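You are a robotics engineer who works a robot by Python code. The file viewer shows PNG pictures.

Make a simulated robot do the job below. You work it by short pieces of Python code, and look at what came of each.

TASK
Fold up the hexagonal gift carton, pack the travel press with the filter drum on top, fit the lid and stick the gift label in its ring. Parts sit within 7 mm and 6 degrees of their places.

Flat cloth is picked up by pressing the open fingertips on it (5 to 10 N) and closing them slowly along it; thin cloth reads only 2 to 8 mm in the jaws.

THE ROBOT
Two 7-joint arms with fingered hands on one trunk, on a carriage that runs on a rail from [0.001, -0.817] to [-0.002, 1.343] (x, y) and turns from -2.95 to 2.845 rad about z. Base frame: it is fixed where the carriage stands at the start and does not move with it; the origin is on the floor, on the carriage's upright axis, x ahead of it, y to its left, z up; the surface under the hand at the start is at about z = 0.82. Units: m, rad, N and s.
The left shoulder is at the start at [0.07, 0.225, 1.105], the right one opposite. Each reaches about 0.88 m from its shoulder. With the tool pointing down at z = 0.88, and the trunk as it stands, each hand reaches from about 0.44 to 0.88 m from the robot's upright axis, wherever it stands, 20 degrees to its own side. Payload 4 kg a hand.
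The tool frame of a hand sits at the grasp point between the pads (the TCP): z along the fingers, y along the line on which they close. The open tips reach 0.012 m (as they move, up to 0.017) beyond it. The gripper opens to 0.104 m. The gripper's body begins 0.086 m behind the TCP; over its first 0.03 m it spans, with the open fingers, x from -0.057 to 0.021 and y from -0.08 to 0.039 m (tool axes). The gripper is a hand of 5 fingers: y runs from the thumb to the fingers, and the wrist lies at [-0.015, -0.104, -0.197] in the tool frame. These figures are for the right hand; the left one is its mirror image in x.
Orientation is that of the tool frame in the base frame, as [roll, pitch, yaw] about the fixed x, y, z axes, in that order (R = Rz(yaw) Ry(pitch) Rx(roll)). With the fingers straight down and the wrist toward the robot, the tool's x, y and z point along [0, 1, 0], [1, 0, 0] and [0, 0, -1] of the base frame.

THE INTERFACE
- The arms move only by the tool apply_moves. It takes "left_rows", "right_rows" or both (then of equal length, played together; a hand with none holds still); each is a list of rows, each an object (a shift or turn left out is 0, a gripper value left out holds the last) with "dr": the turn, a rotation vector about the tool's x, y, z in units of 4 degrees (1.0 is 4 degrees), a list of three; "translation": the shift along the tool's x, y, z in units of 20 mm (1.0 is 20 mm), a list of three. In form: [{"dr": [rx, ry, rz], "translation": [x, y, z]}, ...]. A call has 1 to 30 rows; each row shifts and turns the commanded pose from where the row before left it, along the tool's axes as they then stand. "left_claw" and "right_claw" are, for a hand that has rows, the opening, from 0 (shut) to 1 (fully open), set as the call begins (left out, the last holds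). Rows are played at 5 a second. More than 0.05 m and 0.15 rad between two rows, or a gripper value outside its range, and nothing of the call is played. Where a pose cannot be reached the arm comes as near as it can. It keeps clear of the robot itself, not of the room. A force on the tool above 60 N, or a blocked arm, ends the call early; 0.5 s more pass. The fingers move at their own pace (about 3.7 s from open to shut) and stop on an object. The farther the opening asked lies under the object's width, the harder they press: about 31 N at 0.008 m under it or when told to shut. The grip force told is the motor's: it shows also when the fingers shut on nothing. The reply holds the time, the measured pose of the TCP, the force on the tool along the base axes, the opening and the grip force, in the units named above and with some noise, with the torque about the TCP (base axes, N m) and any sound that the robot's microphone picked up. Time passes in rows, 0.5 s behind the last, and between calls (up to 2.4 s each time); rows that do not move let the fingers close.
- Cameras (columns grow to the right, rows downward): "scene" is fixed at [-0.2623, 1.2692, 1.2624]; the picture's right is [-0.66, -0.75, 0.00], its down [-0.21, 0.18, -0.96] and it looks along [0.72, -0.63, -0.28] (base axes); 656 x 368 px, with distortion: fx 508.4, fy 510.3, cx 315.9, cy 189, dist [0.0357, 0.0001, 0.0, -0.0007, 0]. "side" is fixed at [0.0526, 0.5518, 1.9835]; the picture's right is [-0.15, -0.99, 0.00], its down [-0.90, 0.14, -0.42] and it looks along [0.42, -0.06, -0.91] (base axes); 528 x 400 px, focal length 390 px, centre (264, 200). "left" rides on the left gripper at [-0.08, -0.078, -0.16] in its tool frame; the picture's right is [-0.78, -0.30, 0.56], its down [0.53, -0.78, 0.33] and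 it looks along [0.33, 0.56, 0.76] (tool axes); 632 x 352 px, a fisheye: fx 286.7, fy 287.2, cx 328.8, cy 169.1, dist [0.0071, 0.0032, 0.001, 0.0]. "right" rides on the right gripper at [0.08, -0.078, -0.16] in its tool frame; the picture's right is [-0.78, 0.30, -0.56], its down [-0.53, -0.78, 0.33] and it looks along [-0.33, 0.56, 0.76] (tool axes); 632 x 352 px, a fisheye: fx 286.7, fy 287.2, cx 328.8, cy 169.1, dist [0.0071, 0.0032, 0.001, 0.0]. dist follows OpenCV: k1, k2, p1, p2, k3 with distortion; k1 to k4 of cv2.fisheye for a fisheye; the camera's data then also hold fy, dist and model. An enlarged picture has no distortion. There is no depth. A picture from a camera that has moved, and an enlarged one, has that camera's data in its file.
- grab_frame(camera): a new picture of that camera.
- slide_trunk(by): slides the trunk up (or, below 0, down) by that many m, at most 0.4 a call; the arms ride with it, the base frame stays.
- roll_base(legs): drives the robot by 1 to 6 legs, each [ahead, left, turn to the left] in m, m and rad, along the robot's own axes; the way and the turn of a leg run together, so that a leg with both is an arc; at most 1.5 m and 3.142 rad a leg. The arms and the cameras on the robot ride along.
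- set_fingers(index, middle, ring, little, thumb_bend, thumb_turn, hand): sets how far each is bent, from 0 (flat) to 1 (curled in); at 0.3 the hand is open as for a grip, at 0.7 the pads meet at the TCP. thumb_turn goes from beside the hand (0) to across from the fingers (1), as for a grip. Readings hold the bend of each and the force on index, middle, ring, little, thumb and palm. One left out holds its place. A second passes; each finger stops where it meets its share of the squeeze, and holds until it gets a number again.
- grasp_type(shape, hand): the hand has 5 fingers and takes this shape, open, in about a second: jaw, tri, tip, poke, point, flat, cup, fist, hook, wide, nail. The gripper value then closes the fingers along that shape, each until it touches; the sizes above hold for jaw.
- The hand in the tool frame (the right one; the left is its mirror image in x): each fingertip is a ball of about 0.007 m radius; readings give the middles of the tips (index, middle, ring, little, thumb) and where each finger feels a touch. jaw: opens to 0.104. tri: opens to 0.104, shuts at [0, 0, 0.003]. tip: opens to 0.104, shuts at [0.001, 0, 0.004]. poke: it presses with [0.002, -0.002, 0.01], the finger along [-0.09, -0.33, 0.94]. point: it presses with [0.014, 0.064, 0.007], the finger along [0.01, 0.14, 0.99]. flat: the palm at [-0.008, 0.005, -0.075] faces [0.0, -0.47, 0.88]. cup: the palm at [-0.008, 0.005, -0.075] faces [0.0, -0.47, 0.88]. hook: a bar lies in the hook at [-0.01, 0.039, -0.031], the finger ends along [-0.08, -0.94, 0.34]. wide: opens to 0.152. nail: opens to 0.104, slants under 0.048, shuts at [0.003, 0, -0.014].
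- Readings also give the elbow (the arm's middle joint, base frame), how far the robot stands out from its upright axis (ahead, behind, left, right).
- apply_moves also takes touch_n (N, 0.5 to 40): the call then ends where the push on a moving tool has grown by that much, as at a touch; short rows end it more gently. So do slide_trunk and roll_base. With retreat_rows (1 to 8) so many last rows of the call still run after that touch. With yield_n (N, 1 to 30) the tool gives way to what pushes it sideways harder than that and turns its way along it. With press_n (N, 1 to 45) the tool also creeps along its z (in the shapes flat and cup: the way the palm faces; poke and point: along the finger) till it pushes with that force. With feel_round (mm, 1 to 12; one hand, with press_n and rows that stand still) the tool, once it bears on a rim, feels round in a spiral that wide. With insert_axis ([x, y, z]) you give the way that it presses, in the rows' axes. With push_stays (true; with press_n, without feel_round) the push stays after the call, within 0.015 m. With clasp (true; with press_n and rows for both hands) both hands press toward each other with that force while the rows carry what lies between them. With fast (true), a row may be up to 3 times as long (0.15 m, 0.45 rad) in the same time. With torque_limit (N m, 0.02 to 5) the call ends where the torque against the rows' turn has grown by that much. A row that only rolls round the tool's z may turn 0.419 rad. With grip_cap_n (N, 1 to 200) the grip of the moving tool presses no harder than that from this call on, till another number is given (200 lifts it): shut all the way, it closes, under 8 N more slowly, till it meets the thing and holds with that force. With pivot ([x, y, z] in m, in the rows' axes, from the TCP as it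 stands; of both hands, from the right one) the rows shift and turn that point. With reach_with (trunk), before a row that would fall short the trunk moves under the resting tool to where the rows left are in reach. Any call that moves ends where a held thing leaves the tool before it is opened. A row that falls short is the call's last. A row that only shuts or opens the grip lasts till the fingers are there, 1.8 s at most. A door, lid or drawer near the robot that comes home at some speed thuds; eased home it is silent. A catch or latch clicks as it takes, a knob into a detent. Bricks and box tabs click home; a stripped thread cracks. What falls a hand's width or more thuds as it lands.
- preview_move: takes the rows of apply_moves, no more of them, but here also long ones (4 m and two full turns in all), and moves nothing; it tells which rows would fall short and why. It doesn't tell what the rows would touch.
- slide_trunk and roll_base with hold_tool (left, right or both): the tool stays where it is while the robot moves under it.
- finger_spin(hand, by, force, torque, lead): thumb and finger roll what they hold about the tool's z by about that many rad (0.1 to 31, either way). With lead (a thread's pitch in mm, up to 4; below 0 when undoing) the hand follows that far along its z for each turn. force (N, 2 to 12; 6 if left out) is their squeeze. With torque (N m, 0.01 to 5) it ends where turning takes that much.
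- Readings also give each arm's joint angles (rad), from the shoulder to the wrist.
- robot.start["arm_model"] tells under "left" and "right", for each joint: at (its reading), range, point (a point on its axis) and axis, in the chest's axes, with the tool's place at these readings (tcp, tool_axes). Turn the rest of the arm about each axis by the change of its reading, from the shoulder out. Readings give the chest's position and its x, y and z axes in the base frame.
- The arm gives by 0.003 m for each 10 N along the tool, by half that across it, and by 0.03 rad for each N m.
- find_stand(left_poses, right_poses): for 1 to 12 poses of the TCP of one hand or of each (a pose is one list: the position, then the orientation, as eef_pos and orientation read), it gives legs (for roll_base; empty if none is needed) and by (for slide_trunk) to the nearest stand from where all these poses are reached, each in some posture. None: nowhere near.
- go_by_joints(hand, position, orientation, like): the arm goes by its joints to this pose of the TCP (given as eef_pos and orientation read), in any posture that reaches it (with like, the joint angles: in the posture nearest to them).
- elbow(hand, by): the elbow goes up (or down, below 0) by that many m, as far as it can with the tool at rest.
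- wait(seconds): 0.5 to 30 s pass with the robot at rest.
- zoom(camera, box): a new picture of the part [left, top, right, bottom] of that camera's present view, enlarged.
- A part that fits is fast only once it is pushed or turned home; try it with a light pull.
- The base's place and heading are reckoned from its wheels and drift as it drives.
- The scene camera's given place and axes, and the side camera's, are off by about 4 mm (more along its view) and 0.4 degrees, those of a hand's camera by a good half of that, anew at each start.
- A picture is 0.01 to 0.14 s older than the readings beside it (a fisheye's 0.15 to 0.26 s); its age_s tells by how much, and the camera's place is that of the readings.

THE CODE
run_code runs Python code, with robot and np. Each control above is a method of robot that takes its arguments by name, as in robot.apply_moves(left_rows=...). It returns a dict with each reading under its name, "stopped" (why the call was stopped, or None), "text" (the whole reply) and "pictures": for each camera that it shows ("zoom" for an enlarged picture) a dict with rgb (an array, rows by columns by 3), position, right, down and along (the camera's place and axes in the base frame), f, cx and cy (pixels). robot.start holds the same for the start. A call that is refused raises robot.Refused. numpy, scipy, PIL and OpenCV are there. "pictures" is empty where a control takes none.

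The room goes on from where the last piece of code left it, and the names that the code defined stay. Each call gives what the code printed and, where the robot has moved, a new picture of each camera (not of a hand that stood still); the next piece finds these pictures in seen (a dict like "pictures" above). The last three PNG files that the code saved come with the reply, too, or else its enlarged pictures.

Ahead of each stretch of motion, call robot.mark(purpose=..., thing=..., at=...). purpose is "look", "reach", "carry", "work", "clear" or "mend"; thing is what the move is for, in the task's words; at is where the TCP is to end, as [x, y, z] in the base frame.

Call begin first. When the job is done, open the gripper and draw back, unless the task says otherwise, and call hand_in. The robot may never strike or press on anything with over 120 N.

Request:
begin()

```text
The code runs in /workdir/runs/start0.
time_s: 0.0
left_eef_pos: [0.4405, 0.4423, 1.1208]
left_orientation: [-3.142, 0.0, 1.571]
left_contact_force: [-0.4, 0.8, 0.4]
left_torque: [-0.01, 0.05, 0.03]
left_opening: 0.1037
left_finger_force: 0.1
left_shape: jaw
left_bend: [0.3, 0.3, 0.3, 0.3, 0.3, 0.97]
left_finger forces: [0.1, 0.1, 0.1, 0.0, 0.1, 0.1]
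left_fingertips: [[-0.0068, 0.0585, 0.0025], [0.0111, 0.0594, 0.0041], [0.0277, 0.0605, 0.0008], [0.043, 0.0568, -0.0195], [-0.0009, -0.0597, 0.0032]]
left_joint angles: [0.234, 1.717, 0.342, 1.913, 1.674, -1.457, 0.391]
left_elbow: [0.0738, 0.5604, 1.1636]
right_eef_pos: [0.6055, 0.0327, 1.1468]
right_orientation: [-3.141, 0.0, 1.572]
right_contact_force: [-0.1, 0.5, -0.5]
right_torque: [-0.06, 0.01, 0.0]
right_opening: 0.1037
right_finger_force: 0.1
right_shape: jaw
right_bend: [0.3, 0.3, 0.3, 0.3, 0.3, 0.97]
right_finger forces: [0.0, 0.0, 0.1, 0.1, 0.1, 0.1]
right_fingertips: [[0.0062, 0.0583, 0.0027], [-0.0111, 0.0587, 0.0042], [-0.0278, 0.0597, 0.0001], [-0.0431, 0.057, -0.0183], [0.0007, -0.0592, 0.0026]]
right_joint angles: [1.955, 0.164, -1.384, 1.306, -1.857, 1.637, -2.033]
right_elbow: [0.3826, -0.2619, 1.2322]
trunk travel left (down, up): [-0.6, 0.34]
robot x, y, heading: [0.0048, -0.0022, -0.003]
stands out: [0.682, 0.228, 1.563, 1.038]
chest position: [0.0004, -0.0001, 1.1052]
chest axes: [[1.0, 0.0, 0.0], [0.0, 1.0, 0.0], [0.0, 0.0, 1.0]]
at 0 s; pictures: scene, right, left, side
```

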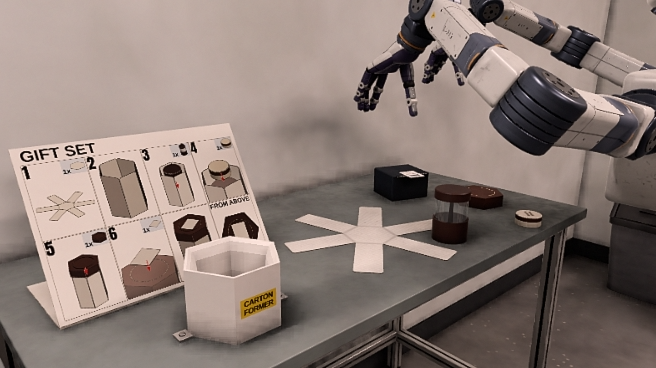

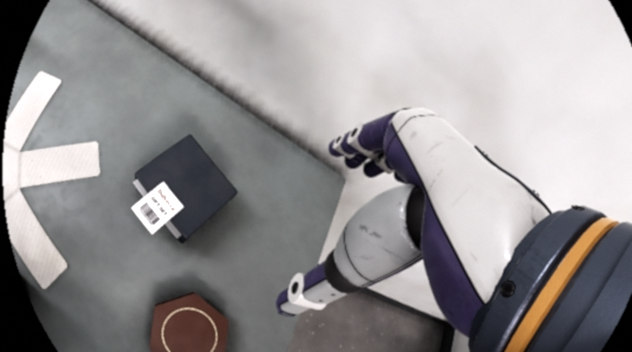

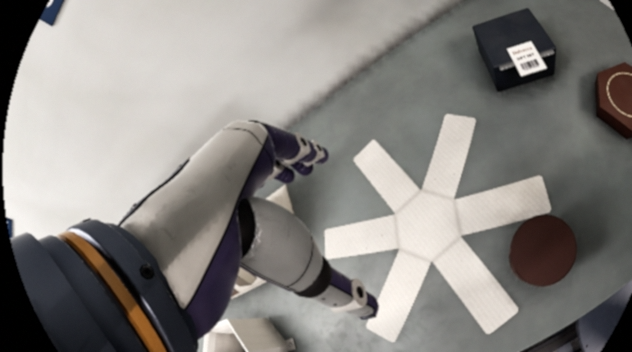

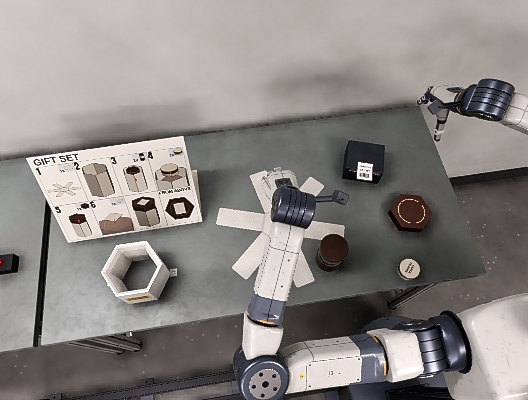

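```python
from PIL import Image
import cv2, json
def save(p,name):
    Image.fromarray(p['rgb']).save(name)
z=robot.zoom(camera='scene',box=[0,110,290,340]); save(z['pictures']['zoom'],'a.png')
z=robot.zoom(camera='side',box=[20,125,215,250]); save(z['pictures']['zoom'],'b.png')
z=robot.zoom(camera='scene',box=[160,210,320,360]); save(z['pictures']['zoom'],'c.png')
print(z['pictures']['zoom'].keys(), z['pictures']['zoom']['rgb'].shape)
print(robot.start.keys())
print(robot.start['arm_model'])
```

```text
dict_keys(['position', 'right', 'down', 'along', 'f', 'cx', 'cy', 'age_s', 'rgb']) (373, 656, 3)
dict_keys(['stopped', 'text', 'time_s', 'left_eef_pos', 'left_orientation', 'left_contact_force', 'left_torque', 'left_opening', 'left_finger_force', 'left_shape', 'left_bend', 'left_finger forces', 'left_fingertips', 'left_joint angles', 'left_elbow', 'right_eef_pos', 'right_orientation', 'right_contact_force', 'right_torque', 'right_opening', 'right_finger_force', 'right_shape', 'right_bend', 'right_finger forces', 'right_fingertips', 'right_joint angles', 'right_elbow', 'trunk travel left (down, up)', 'robot x, y, heading', 'stands out', 'chest position', 'chest axes', 'pictures', 'arm_model'])
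{'left': {'at': [0.23405, 1.71758, 0.34191, 1.91375, 1.67325, -1.45648, 0.3913], 'range': [[-1.15192, 2.96706], [-0.40143, 2.56563], [-2.56563, 2.56563], [0.03491, 2.51327], [-2.86234, 2.86234], [-2.00713, 2.00713], [-3.00197, 3.00197]], 'point': [[0.07, 0.155, 0.0], [0.07, 0.225, 0.0], [0.0665, 0.3259, 0.0145], [0.0752, 0.5604, 0.0592], [0.1624, 0.5399, 0.1128], [0.3369, 0.4574, 0.2133], [0.37, 0.4574, 0.1693]], 'axis': [[0.0, -1.0, 0.0], [0.9728, 0.0, 0.2319], [0.0339, -0.9892, -0.1423], [0.5422, 0.1378, -0.8289], [-0.8021, 0.3788, -0.4617], [-0.3045, -0.9244, -0.2295], [-0.6019, 0.0, 0.7986]], 'slides': [False, False, False, False, False, False, False], 'tcp': [0.4414, 0.4424, 0.016], 'tool_axes': [[-0.0001, 1.0, -0.0001], [1.0, 0.0001, 0.0001], [0.0001, -0.0001, -1.0]]}, 'right': {'at': [1.95564, 0.16336, -1.38457, 1.30463, -1.85703, 1.6366, -2.03348], 'range': [[-1.15192, 2.96706], [-0.40143, 2.56563], [-2.56563, 2.56563], [0.03491, 2.51327], [-2.86234, 2.86234], [-2.00713, 2.00713], [-3.00197, 3.00197]], 'point': [[0.07, -0.155, 0.0], [0.07, -0.225, 0.0], [0.1633, -0.2416, 0.0378], [0.3825, -0.2609, 0.1306], [0.4321, -0.1777, 0.1694], [0.501, 0.0165, 0.2392], [0.5341, 0.0165, 0.1952]], 'axis': [[0.0, -1.0, 0.0], [0.3754, 0.0, -0.9269], [0.9145, -0.1627, 0.3704], [-0.3968, -0.1826, 0.8995], [0.3164, 0.8927, 0.3208], [-0.7145, 0.4467, -0.5385], [0.6018, 0.0, -0.7986]], 'slides': [False, False, False, False, False, False, False], 'tcp': [0.6054, 0.0315, 0.0419], 'tool_axes': [[0.0004, 1.0, 0.0002], [1.0, -0.0004, 0.0], [0.0, 0.0002, -1.0]]}}
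at 0 s; pictures: a.png, b.png, c.png
```

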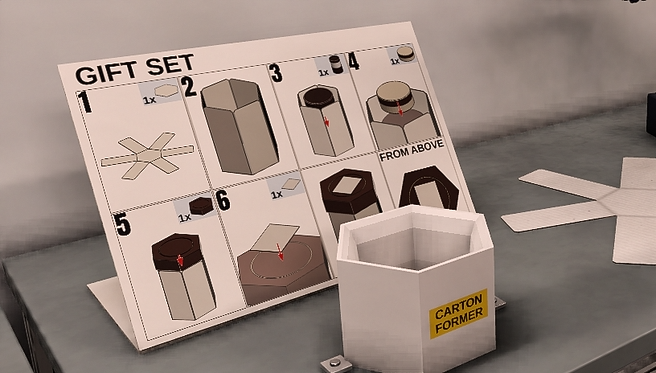

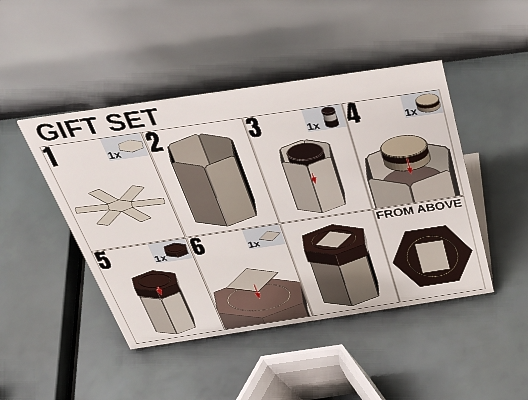

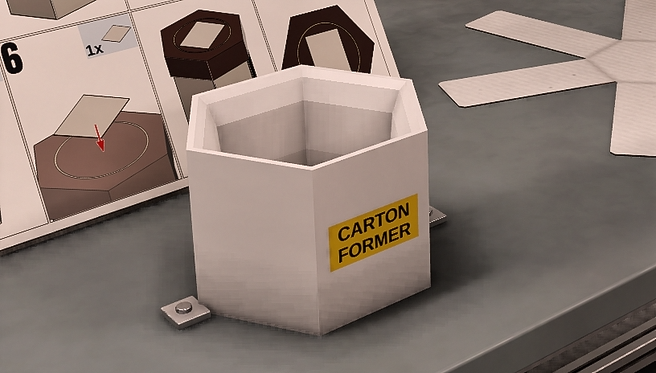

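```python
def Z(cam,box,name=None):
    z=robot.zoom(camera=cam,box=box)['pictures']['zoom']
    if name: save(z,name)
    return z
a=Z('side',[115,135,200,200],'a.png')
b=Z('side',[125,180,205,240],'b.png')
c=Z('side',[40,150,135,245],'c.png')
```

```text
at 0 s; pictures: a.png, b.png, c.png
```

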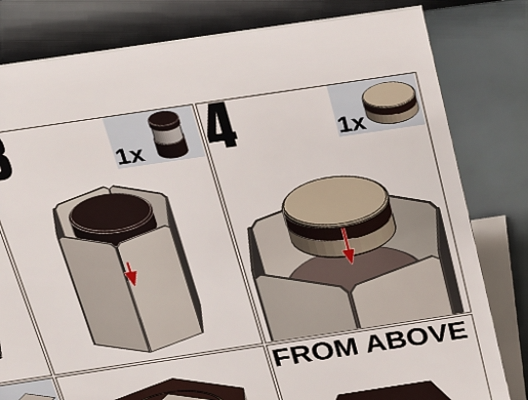

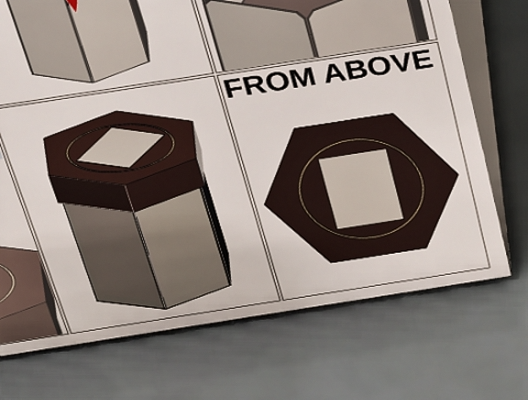

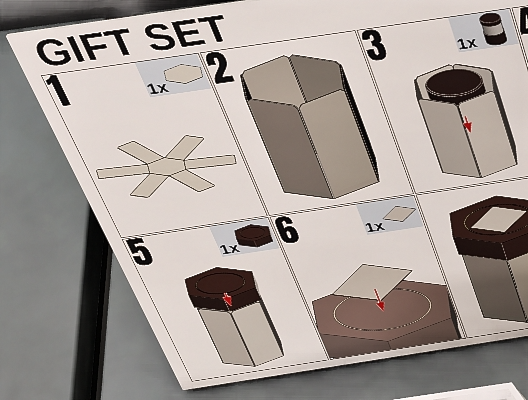

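```python
a=Z('scene',[420,170,560,250],'a.png')
b=Z('scene',[355,150,465,212],'b.png')
c=Z('scene',[275,185,475,290],'c.png')
```

```text
at 0 s; pictures: a.png, b.png, c.png
```

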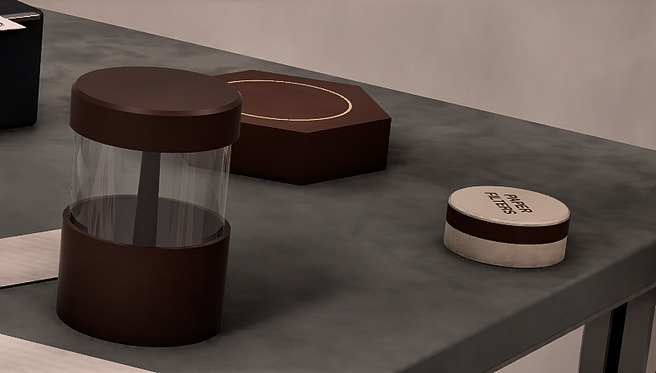

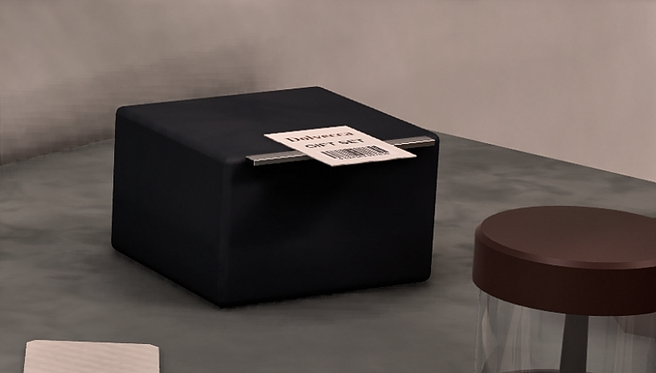

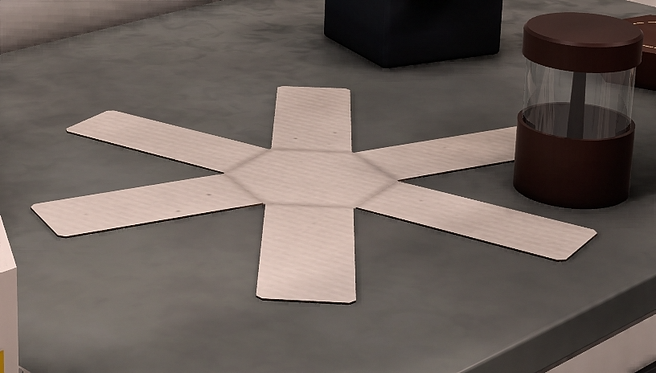

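```python
a=Z('side',[300,185,450,295],'a.png')
b=Z('side',[325,130,405,190],'b.png')
c=Z('side',[90,232,190,308],'c.png')
```

```text
at 0 s; pictures: a.png, b.png, c.png
```

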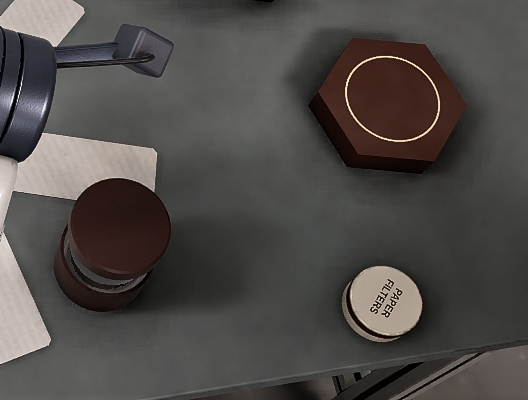

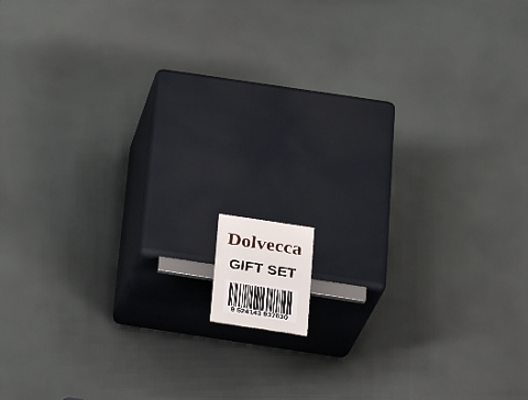

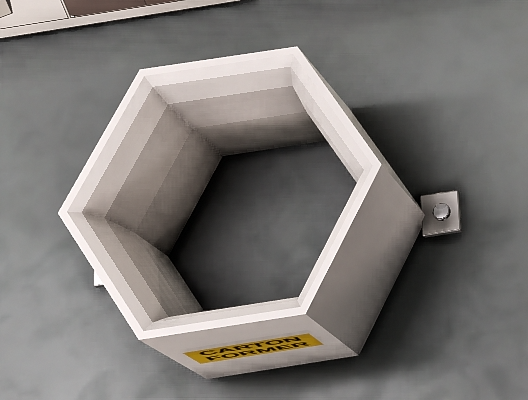

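```python
np.set_printoptions(precision=4,suppress=True,linewidth=160)
from scipy.spatial.transform import Rotation as Rot
from scipy.optimize import least_squares
def axes(p): return np.array([p['right'],p['down'],p['along']],float)
def ray(p,u,v):
    fx=p['f']; fy=p.get('fy',fx)
    x=(u-p['cx'])/fx; y=(v-p['cy'])/fy
    if p.get('dist') is not None:
        K=np.array([[fx,0,p['cx']],[0,fy,p['cy']],[0,0,1]],float); pt=np.array([[[u,v]]],float)
        if 'fish' in str(p.get('model','')):
            x,y=cv2.fisheye.undistortPoints(pt,K,np.array(p['dist'],float))[0,0]
        else:
            x,y=cv2.undistortPoints(pt,K,np.array(p['dist'],float))[0,0]
    d=axes(p).T@np.array([x,y,1.0]); return np.array(p['position'],float), d/np.linalg.norm(d)
def onz(p,u,v,z):
    o,d=ray(p,u,v); return o+d*(z-o[2])/d[2]
def proj(p,P):
    P=np.atleast_2d(np.array(P,float)); c=(P-np.array(p['position']))@axes(p).T
    fx=p['f']; fy=p.get('fy',fx)
    K=np.array([[fx,0,p['cx']],[0,fy,p['cy']],[0,0,1]],float)
    if p.get('dist') is not None:
        if 'fish' in str(p.get('model','')):
            return cv2.fisheye.projectPoints(c.reshape(-1,1,3),np.zeros(3),np.zeros(3),K,np.array(p['dist'],float))[0].reshape(-1,2)
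        return cv2.projectPoints(c.reshape(-1,1,3),np.zeros(3),np.zeros(3),K,np.array(p['dist'],float))[0].reshape(-1,2)
    return np.c_[fx*c[:,0]/c[:,2]+p['cx'],fy*c[:,1]/c[:,2]+p['cy']]
def tri(*obs):
    A=np.zeros((3,3));b=np.zeros(3);rs=[]
    for p,u,v in obs:
        o,d=ray(p,u,v);M=np.eye(3)-np.outer(d,d);A+=M;b+=M@o;rs.append((o,M))
    X=np.linalg.solve(A,b); return X,[float(np.linalg.norm(M@(X-o))) for o,M in rs]
S0=robot.start['pictures']
for k,p in S0.items(): print(k,{a:b for a,b in p.items() if a!='rgb'})
def up(p,name,s=2,box=None):
    im=p['rgb'] if isinstance(p,dict) else p
    if box is not None: im=im[box[1]:box[3],box[0]:box[2]]
    Image.fromarray(cv2.resize(im,None,fx=s,fy=s,interpolation=cv2.INTER_CUBIC)).save(name)
Fs=Z('scene',[170,225,300,350]); Fd=Z('side',[95,238,183,305])
up(Fs,'a.png'); up(Fd,'b.png')
print({a:b for a,b in Fs.items() if a!='rgb'});print({a:b for a,b in Fd.items() if a!='rgb'})
```

```text
scene {'position': array([-0.2623,  1.2692,  1.2624]), 'right': array([-0.6605, -0.7509,  0.    ]), 'down': array([-0.207 ,  0.1821, -0.9612]), 'along': array([ 0.7218, -0.6349, -0.2757]), 'f': 508.4, 'cx': 315.9, 'cy': 189.0, 'fy': 510.3, 'dist': array([ 0.0357,  0.0001,  0.    , -0.0007,  0.    ]), 'model': 'radial', 'age_s': 0.025}
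right {'position': array([0.5269, 0.1109, 1.3055]), 'right': array([ 0.2965, -0.7768,  0.5557]), 'down': array([-0.7776, -0.5341, -0.3316]), 'along': array([ 0.5543, -0.3338, -0.7624]), 'f': 286.7, 'cx': 328.8, 'cy': 169.1, 'fy': 287.2, 'dist': array([0.0071, 0.0032, 0.001 , 0.    ]), 'model': 'fisheye', 'age_s': 0.2}
left {'position': array([0.3628, 0.3626, 1.2818]), 'right': array([-0.2957, -0.7759, -0.5573]), 'down': array([-0.7764,  0.5351, -0.3329]), 'along': array([ 0.5566,  0.3343, -0.7606]), 'f': 286.7, 'cx': 328.8, 'cy': 169.1, 'fy': 287.2, 'dist': array([0.0071, 0.0032, 0.001 , 0.    ]), 'model': 'fisheye', 'age_s': 0.174}
side {'position': array([0.0526, 0.5518, 1.9835]), 'right': array([-0.152 , -0.9884,  0.    ]), 'down': array([-0.8969,  0.138 , -0.4202]), 'along': array([ 0.4153, -0.0639, -0.9074]), 'f': 390.3, 'cx': 264.0, 'cy': 200.0, 'age_s': 0.039}
{'position': array([-0.2623,  1.2692,  1.2624]), 'right': array([-0.6605, -0.7509,  0.    ]), 'down': array([-0.207 ,  0.1821, -0.9612]), 'along': array([ 0.7218, -0.6349, -0.2757]), 'f': 1528.3, 'cx': 570.1, 'cy': -107.6, 'age_s': 0.025}
{'position': array([0.0526, 0.5518, 1.9835]), 'right': array([-0.152 , -0.9884,  0.    ]), 'down': array([-0.8969,  0.138 , -0.4202]), 'along': array([ 0.4153, -0.0639, -0.9074]), 'f': 2330.0, 'cx': 1010.3, 'cy': -226.9, 'age_s': 0.039}
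at 0 s; pictures: a.png, b.png
```

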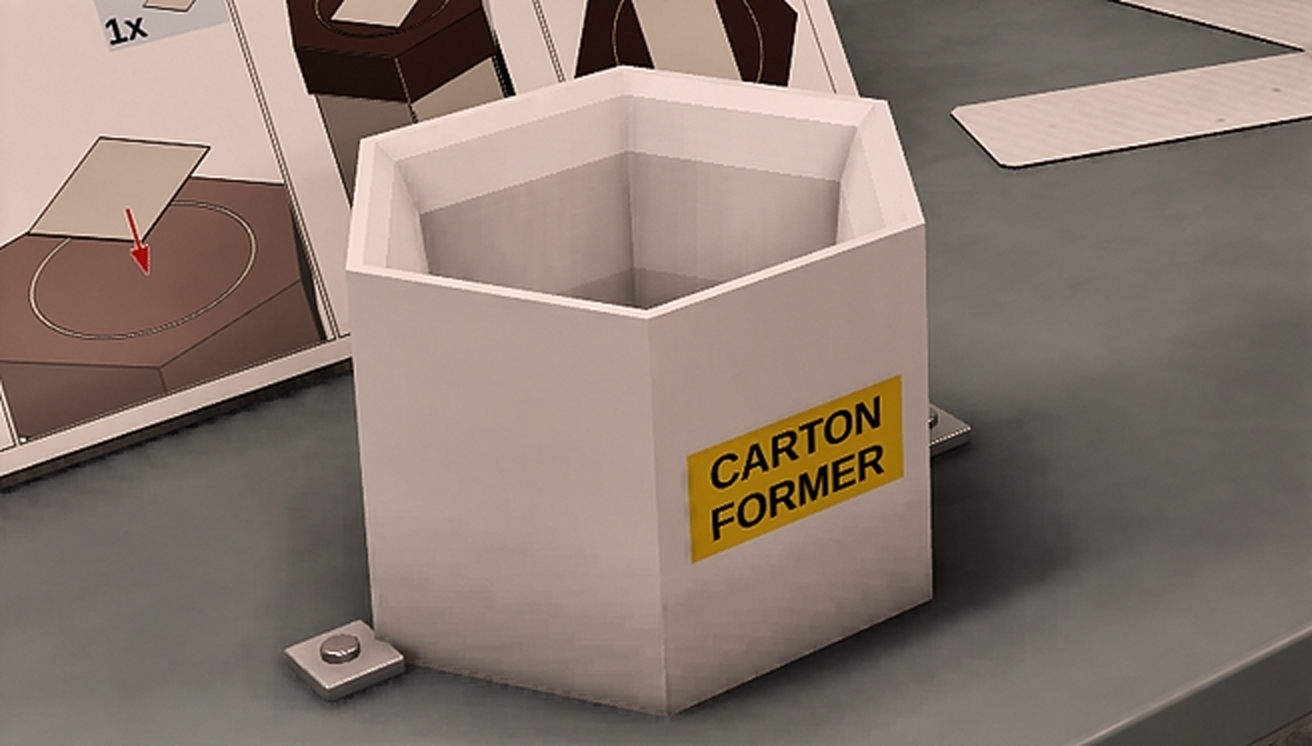

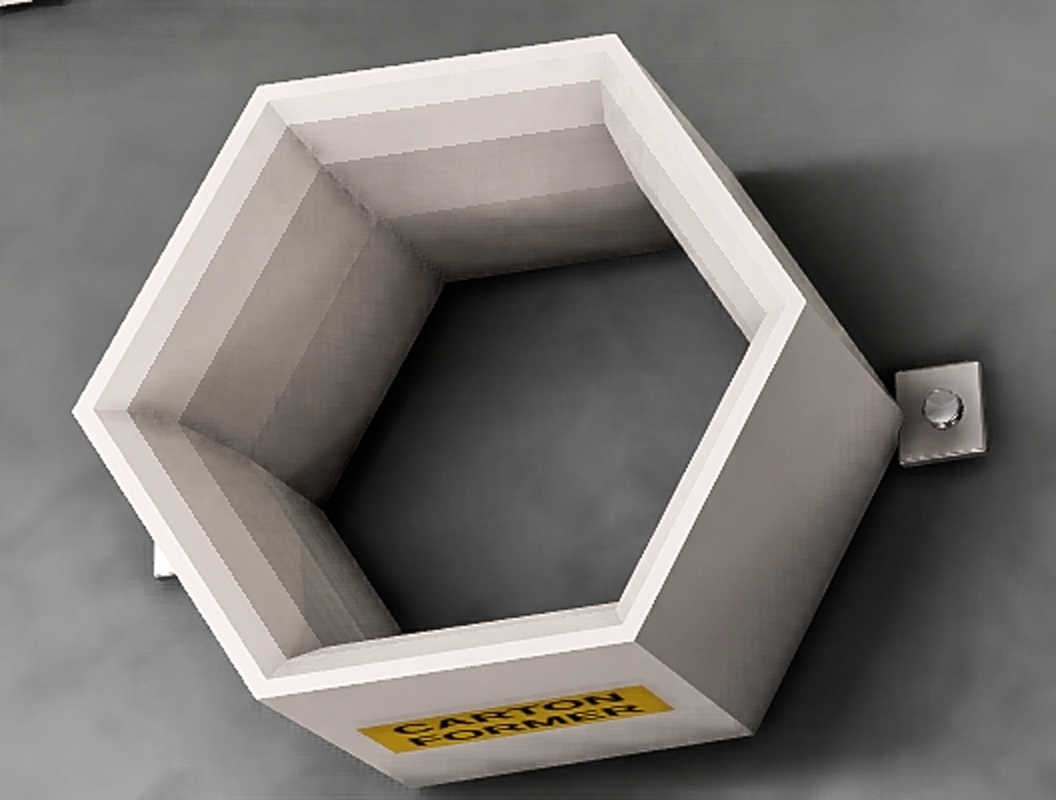

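```python
sc=dict(A=(361,138),B=(622,65),C=(887,101),D=(925,224),E=(650,318),F=(346,269),Eb=(668,716),Db=(932,598))
sd=dict(A=(260,86),B=(616,33),C=(805,301),D=(635,640),E=(258,699),F=(72,412),Eb=(410,787),Db=(753,735))
FP={}
for k in sc:
    X,e=tri((Fs,sc[k][0]/2,sc[k][1]/2),(Fd,sd[k][0]/2,sd[k][1]/2)); FP[k]=X; print(k,X,np.round(e,4))
top=np.array([FP[k] for k in 'ABCDEF']); c=top.mean(0); print(c,np.linalg.norm(top-c,axis=1),np.degrees(np.arctan2(*(top-c)[:,1::-1].T)))
# inner profile at corner B and A
for nm,s_,d_ in [('B1',(624,69),(608,51)),('B2',(627,95),(602,79)),('B3',(630,151),(604,123)),('B4',(635,267),(636,181)),('A1',(375,140),(271,101)),('A2',(396,161),(289,126)),('A3',(420,214),(324,165))]:
    X,e=tri((Fs,s_[0]/2,s_[1]/2),(Fd,d_[0]/2,d_[1]/2)); print(nm,X,np.round(e,4),np.linalg.norm((X-c)[:2]))
for d_ in [(443,283),(325,505)]:
    X=onz(Fd,d_[0]/2,d_[1]/2,FP['Eb'][2]); print(X,np.linalg.norm((X-c)[:2]))
Bs=Z('scene',[278,190,468,290]); Bd=Z('side',[208,160,358,295])
up(Bs,'a.png'); up(Bd,'b.png'); up(S0['left'],'c.png',3,[300,90,632,352])
```

```text
A [0.4599 0.9124 0.9366] [0.0048 0.0048]
B [0.4605 0.8289 0.9365] [0.0046 0.0046]
C [0.3883 0.7871 0.9363] [0.0042 0.0042]
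D [0.3165 0.8285 0.935 ] [0.0044 0.0044]
E [0.3158 0.912  0.9353] [0.0044 0.0044]
F [0.3877 0.9544 0.9359] [0.0045 0.0045]
Eb [0.3159 0.9122 0.8265] [0.0045 0.0045]
Db [0.316  0.8289 0.8268] [0.0046 0.0046]
[0.3881 0.8705 0.9359] [0.0831 0.0835 0.0834 0.0831 0.0833 0.0839] [  30.2088  -29.9299  -89.8515 -149.5901  150.1739   90.3087]
B1 [0.4561 0.8308 0.937 ] [0.0047 0.0047] 0.07876664052943065
B2 [0.4512 0.8336 0.9313] [0.0043 0.0043] 0.07314793249624904
B3 [0.4455 0.8371 0.9168] [0.0042 0.0042] 0.06637465883928366
B4 [0.4422 0.8391 0.8821] [0.0044 0.0044] 0.06258597614026286
A1 [0.456  0.91   0.9365] [0.005 0.005] 0.07849739848902856
A2 [0.4508 0.9072 0.9314] [0.0046 0.0046] 0.07263119880518956
A3 [0.4454 0.9039 0.9165] [0.0047 0.0047] 0.0662799820864701
[0.4387 0.8994 0.8265] 0.05818734746648462
[0.3856 0.9292 0.8265] 0.05865303848178147
at 0 s; pictures: a.png, b.png, c.png
```

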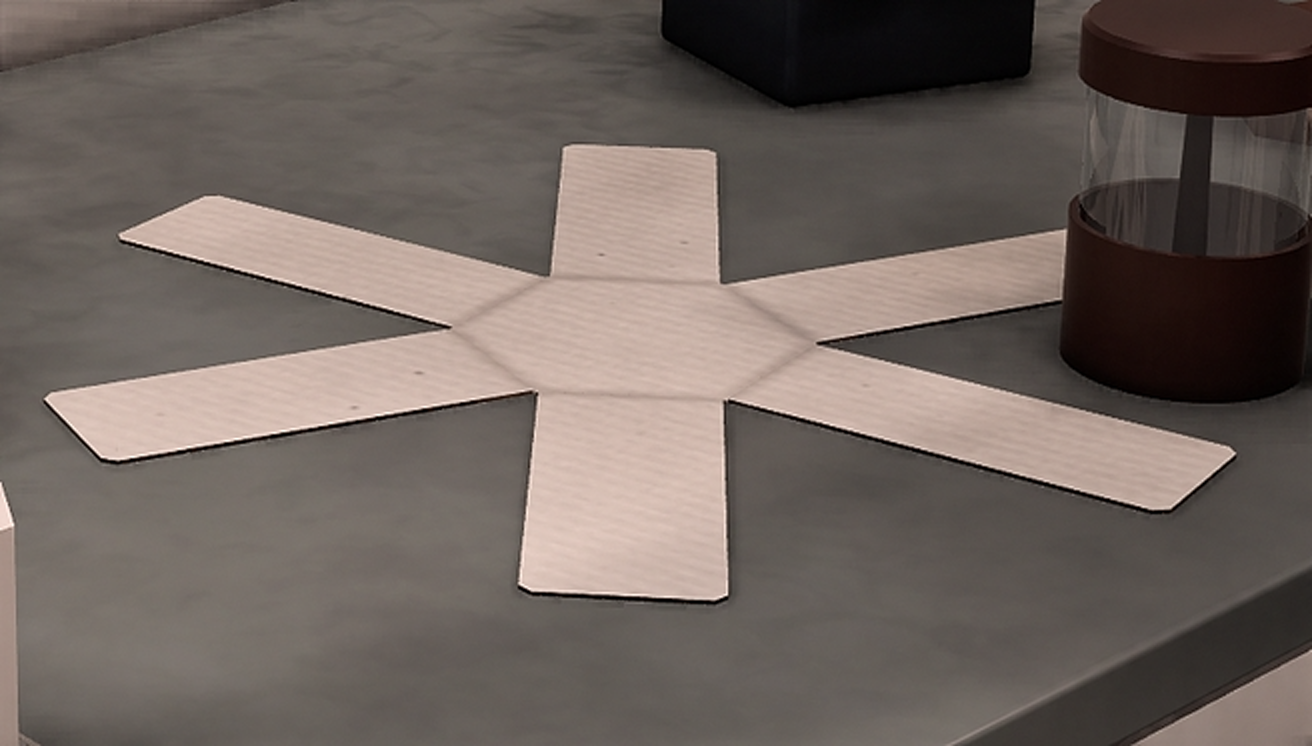

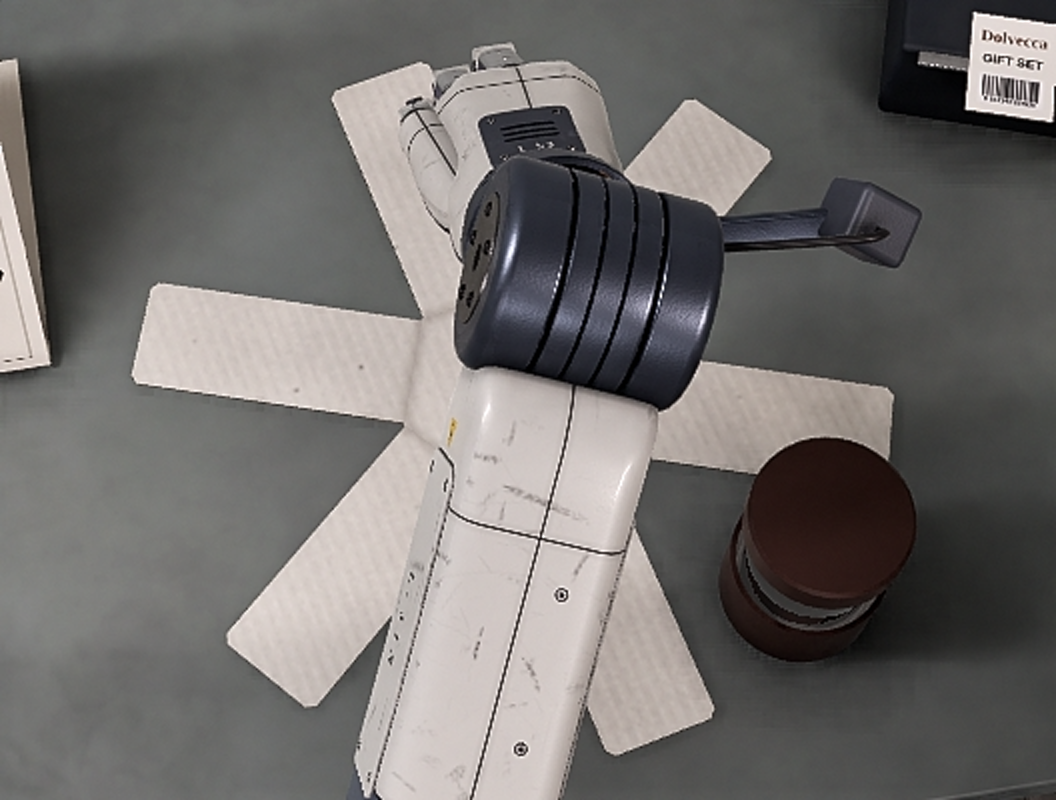

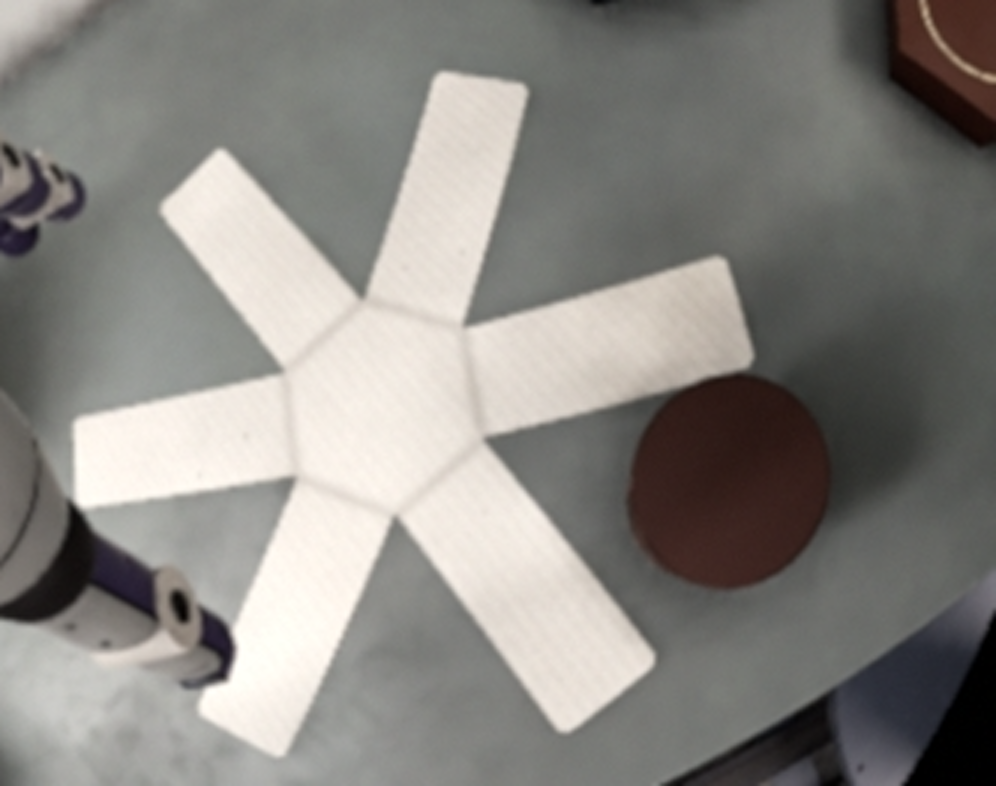

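```python
Ls=Z('scene',[360,150,470,212]); Ld=Z('side',[325,130,405,190]); Lr=Z('right',[110,125,250,250]); Ll=Z('left',[465,0,565,100])
up(Ls,'a.png',4,[200,80,480,230]); up(Lr,'b.png'); up(Ll,'c.png')
```

```text
at 0 s; pictures: a.png, b.png, c.png
```

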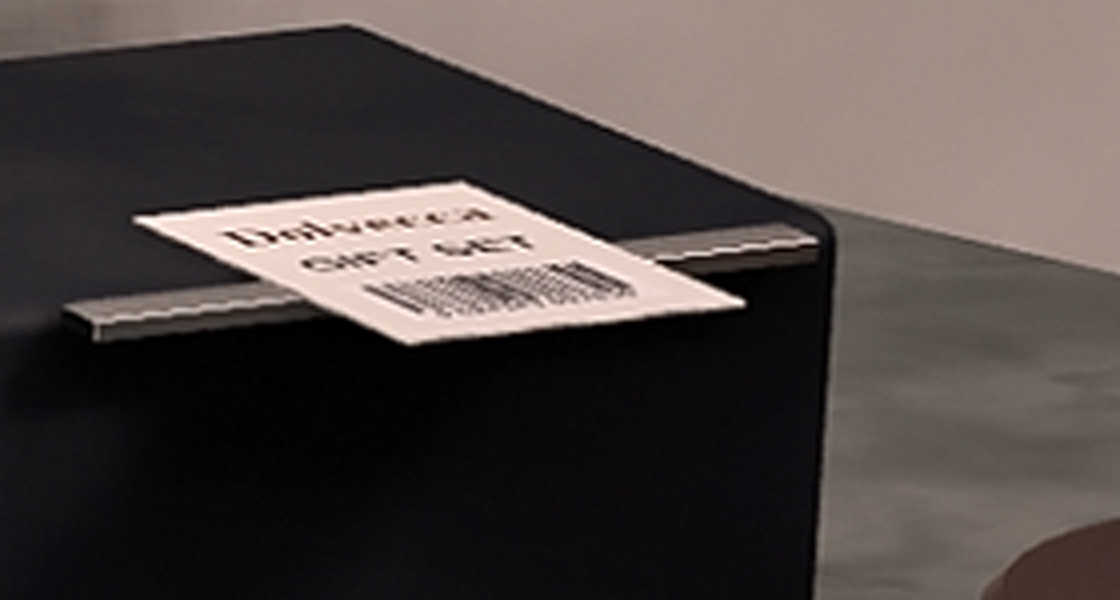

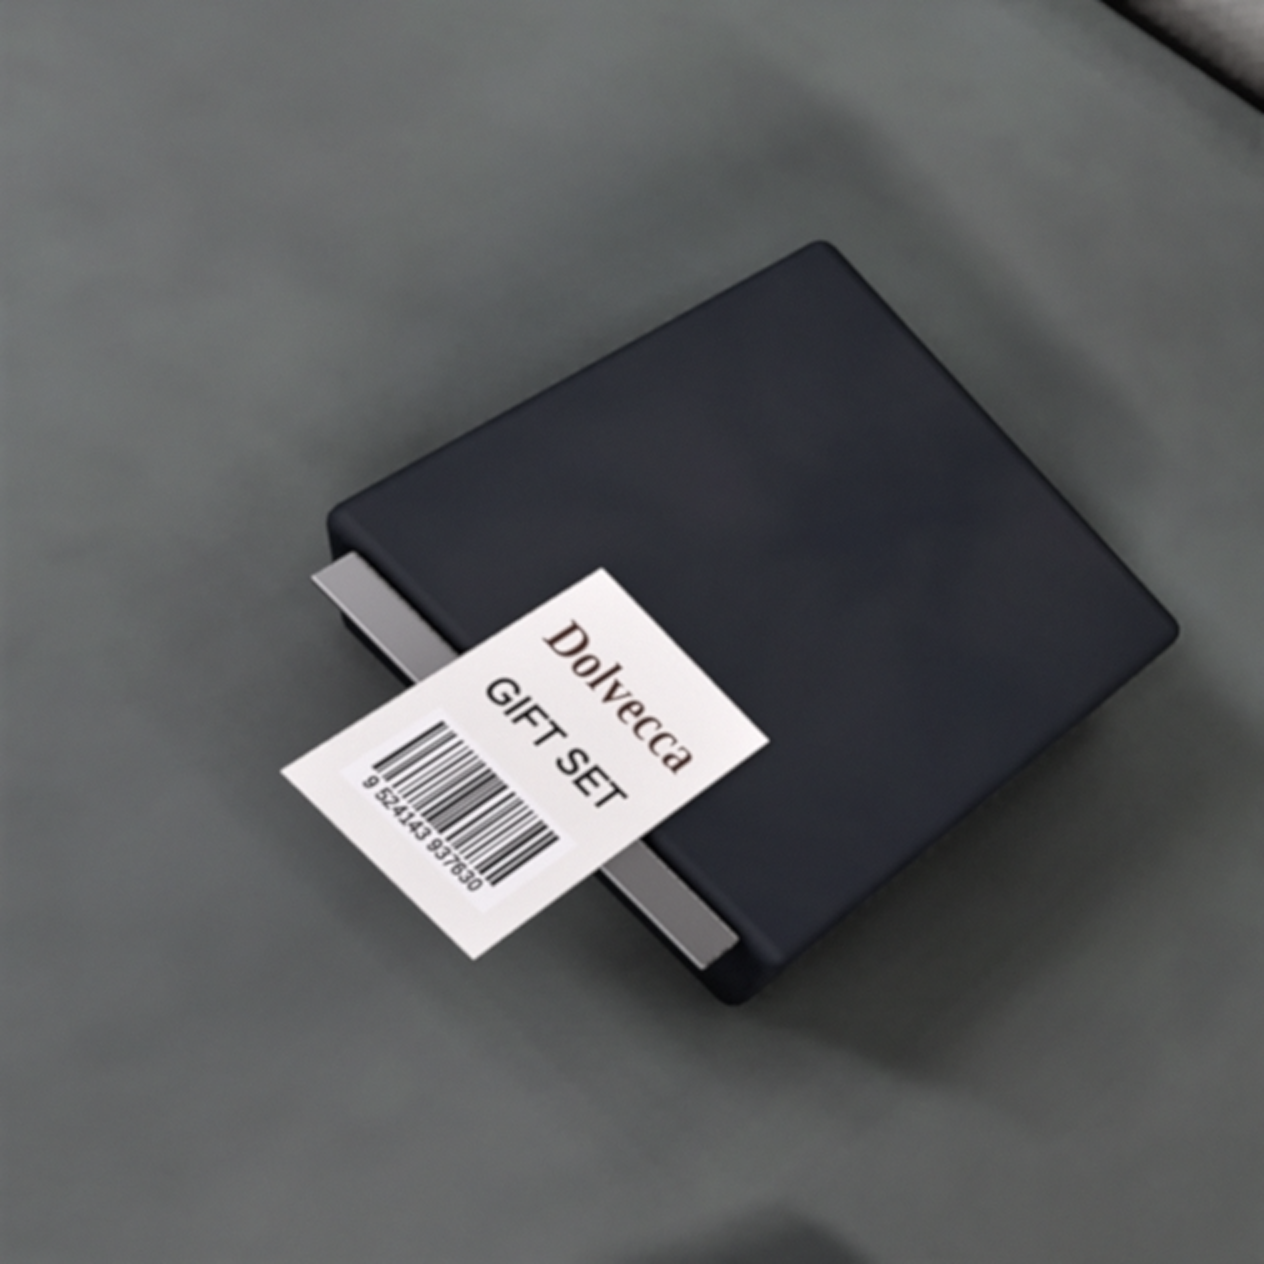

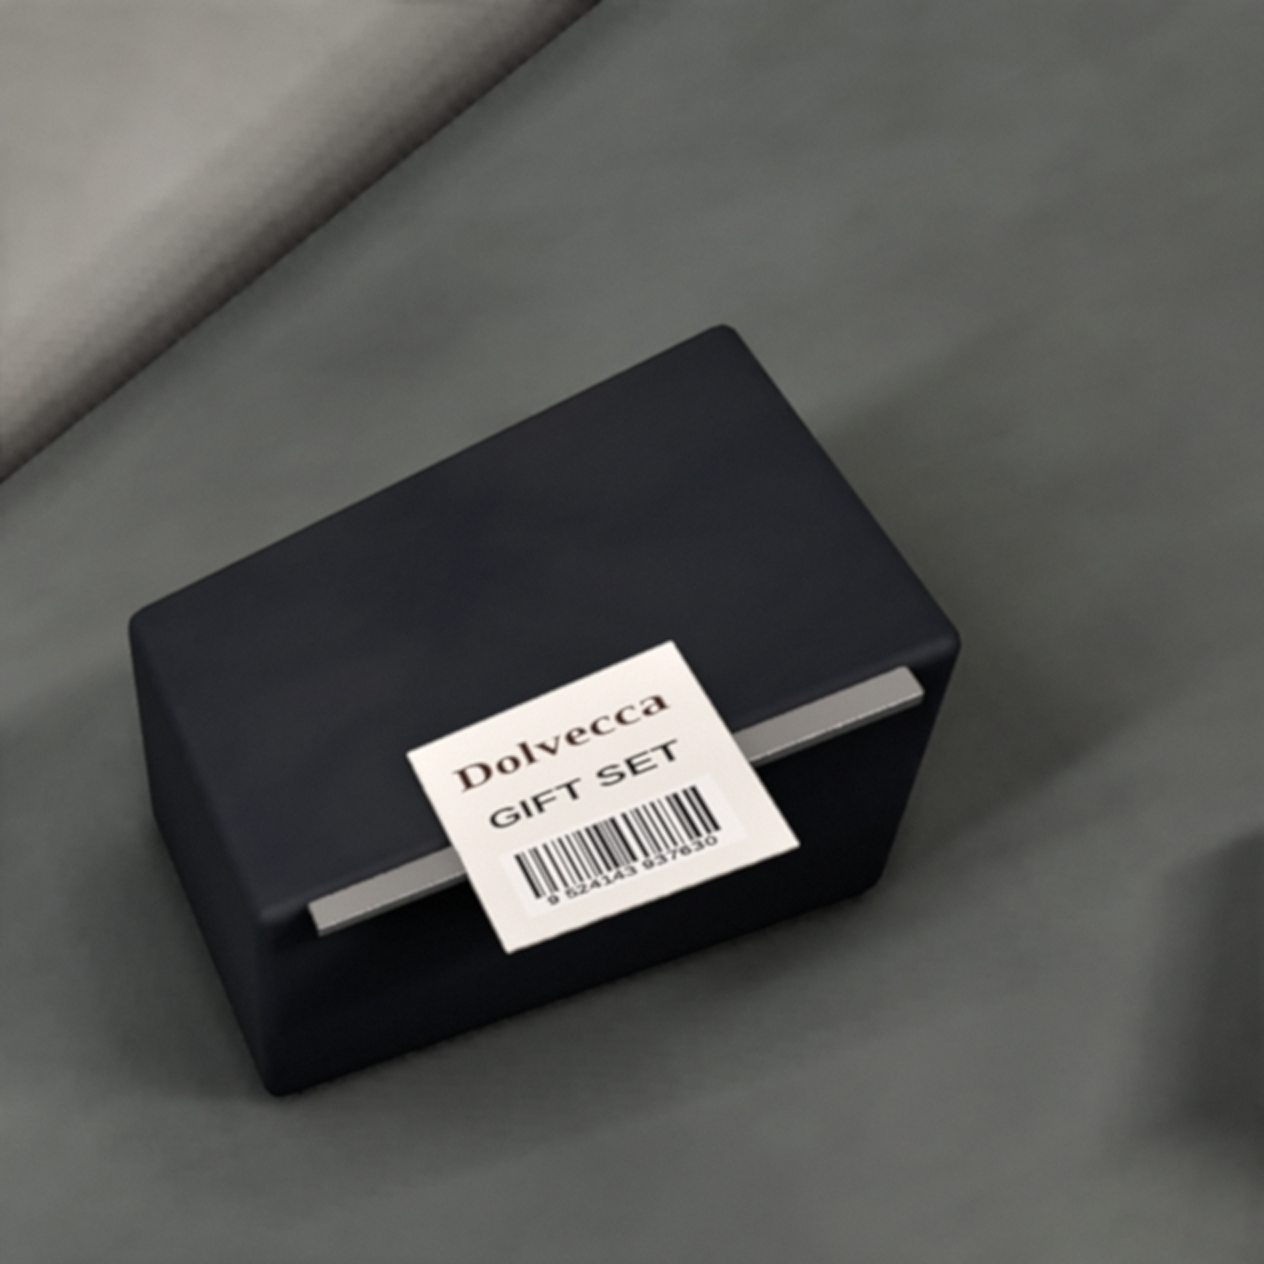

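```python
Ds=Z('scene',[425,175,550,247]); Dd=Z('side',[368,182,456,248]); Bl=Z('left',[315,100,590,350])
up(Ds,'a.png'); up(Dd,'b.png'); up(Bl,'c.png')
```

```text
at 0 s; pictures: a.png, b.png, c.png
```

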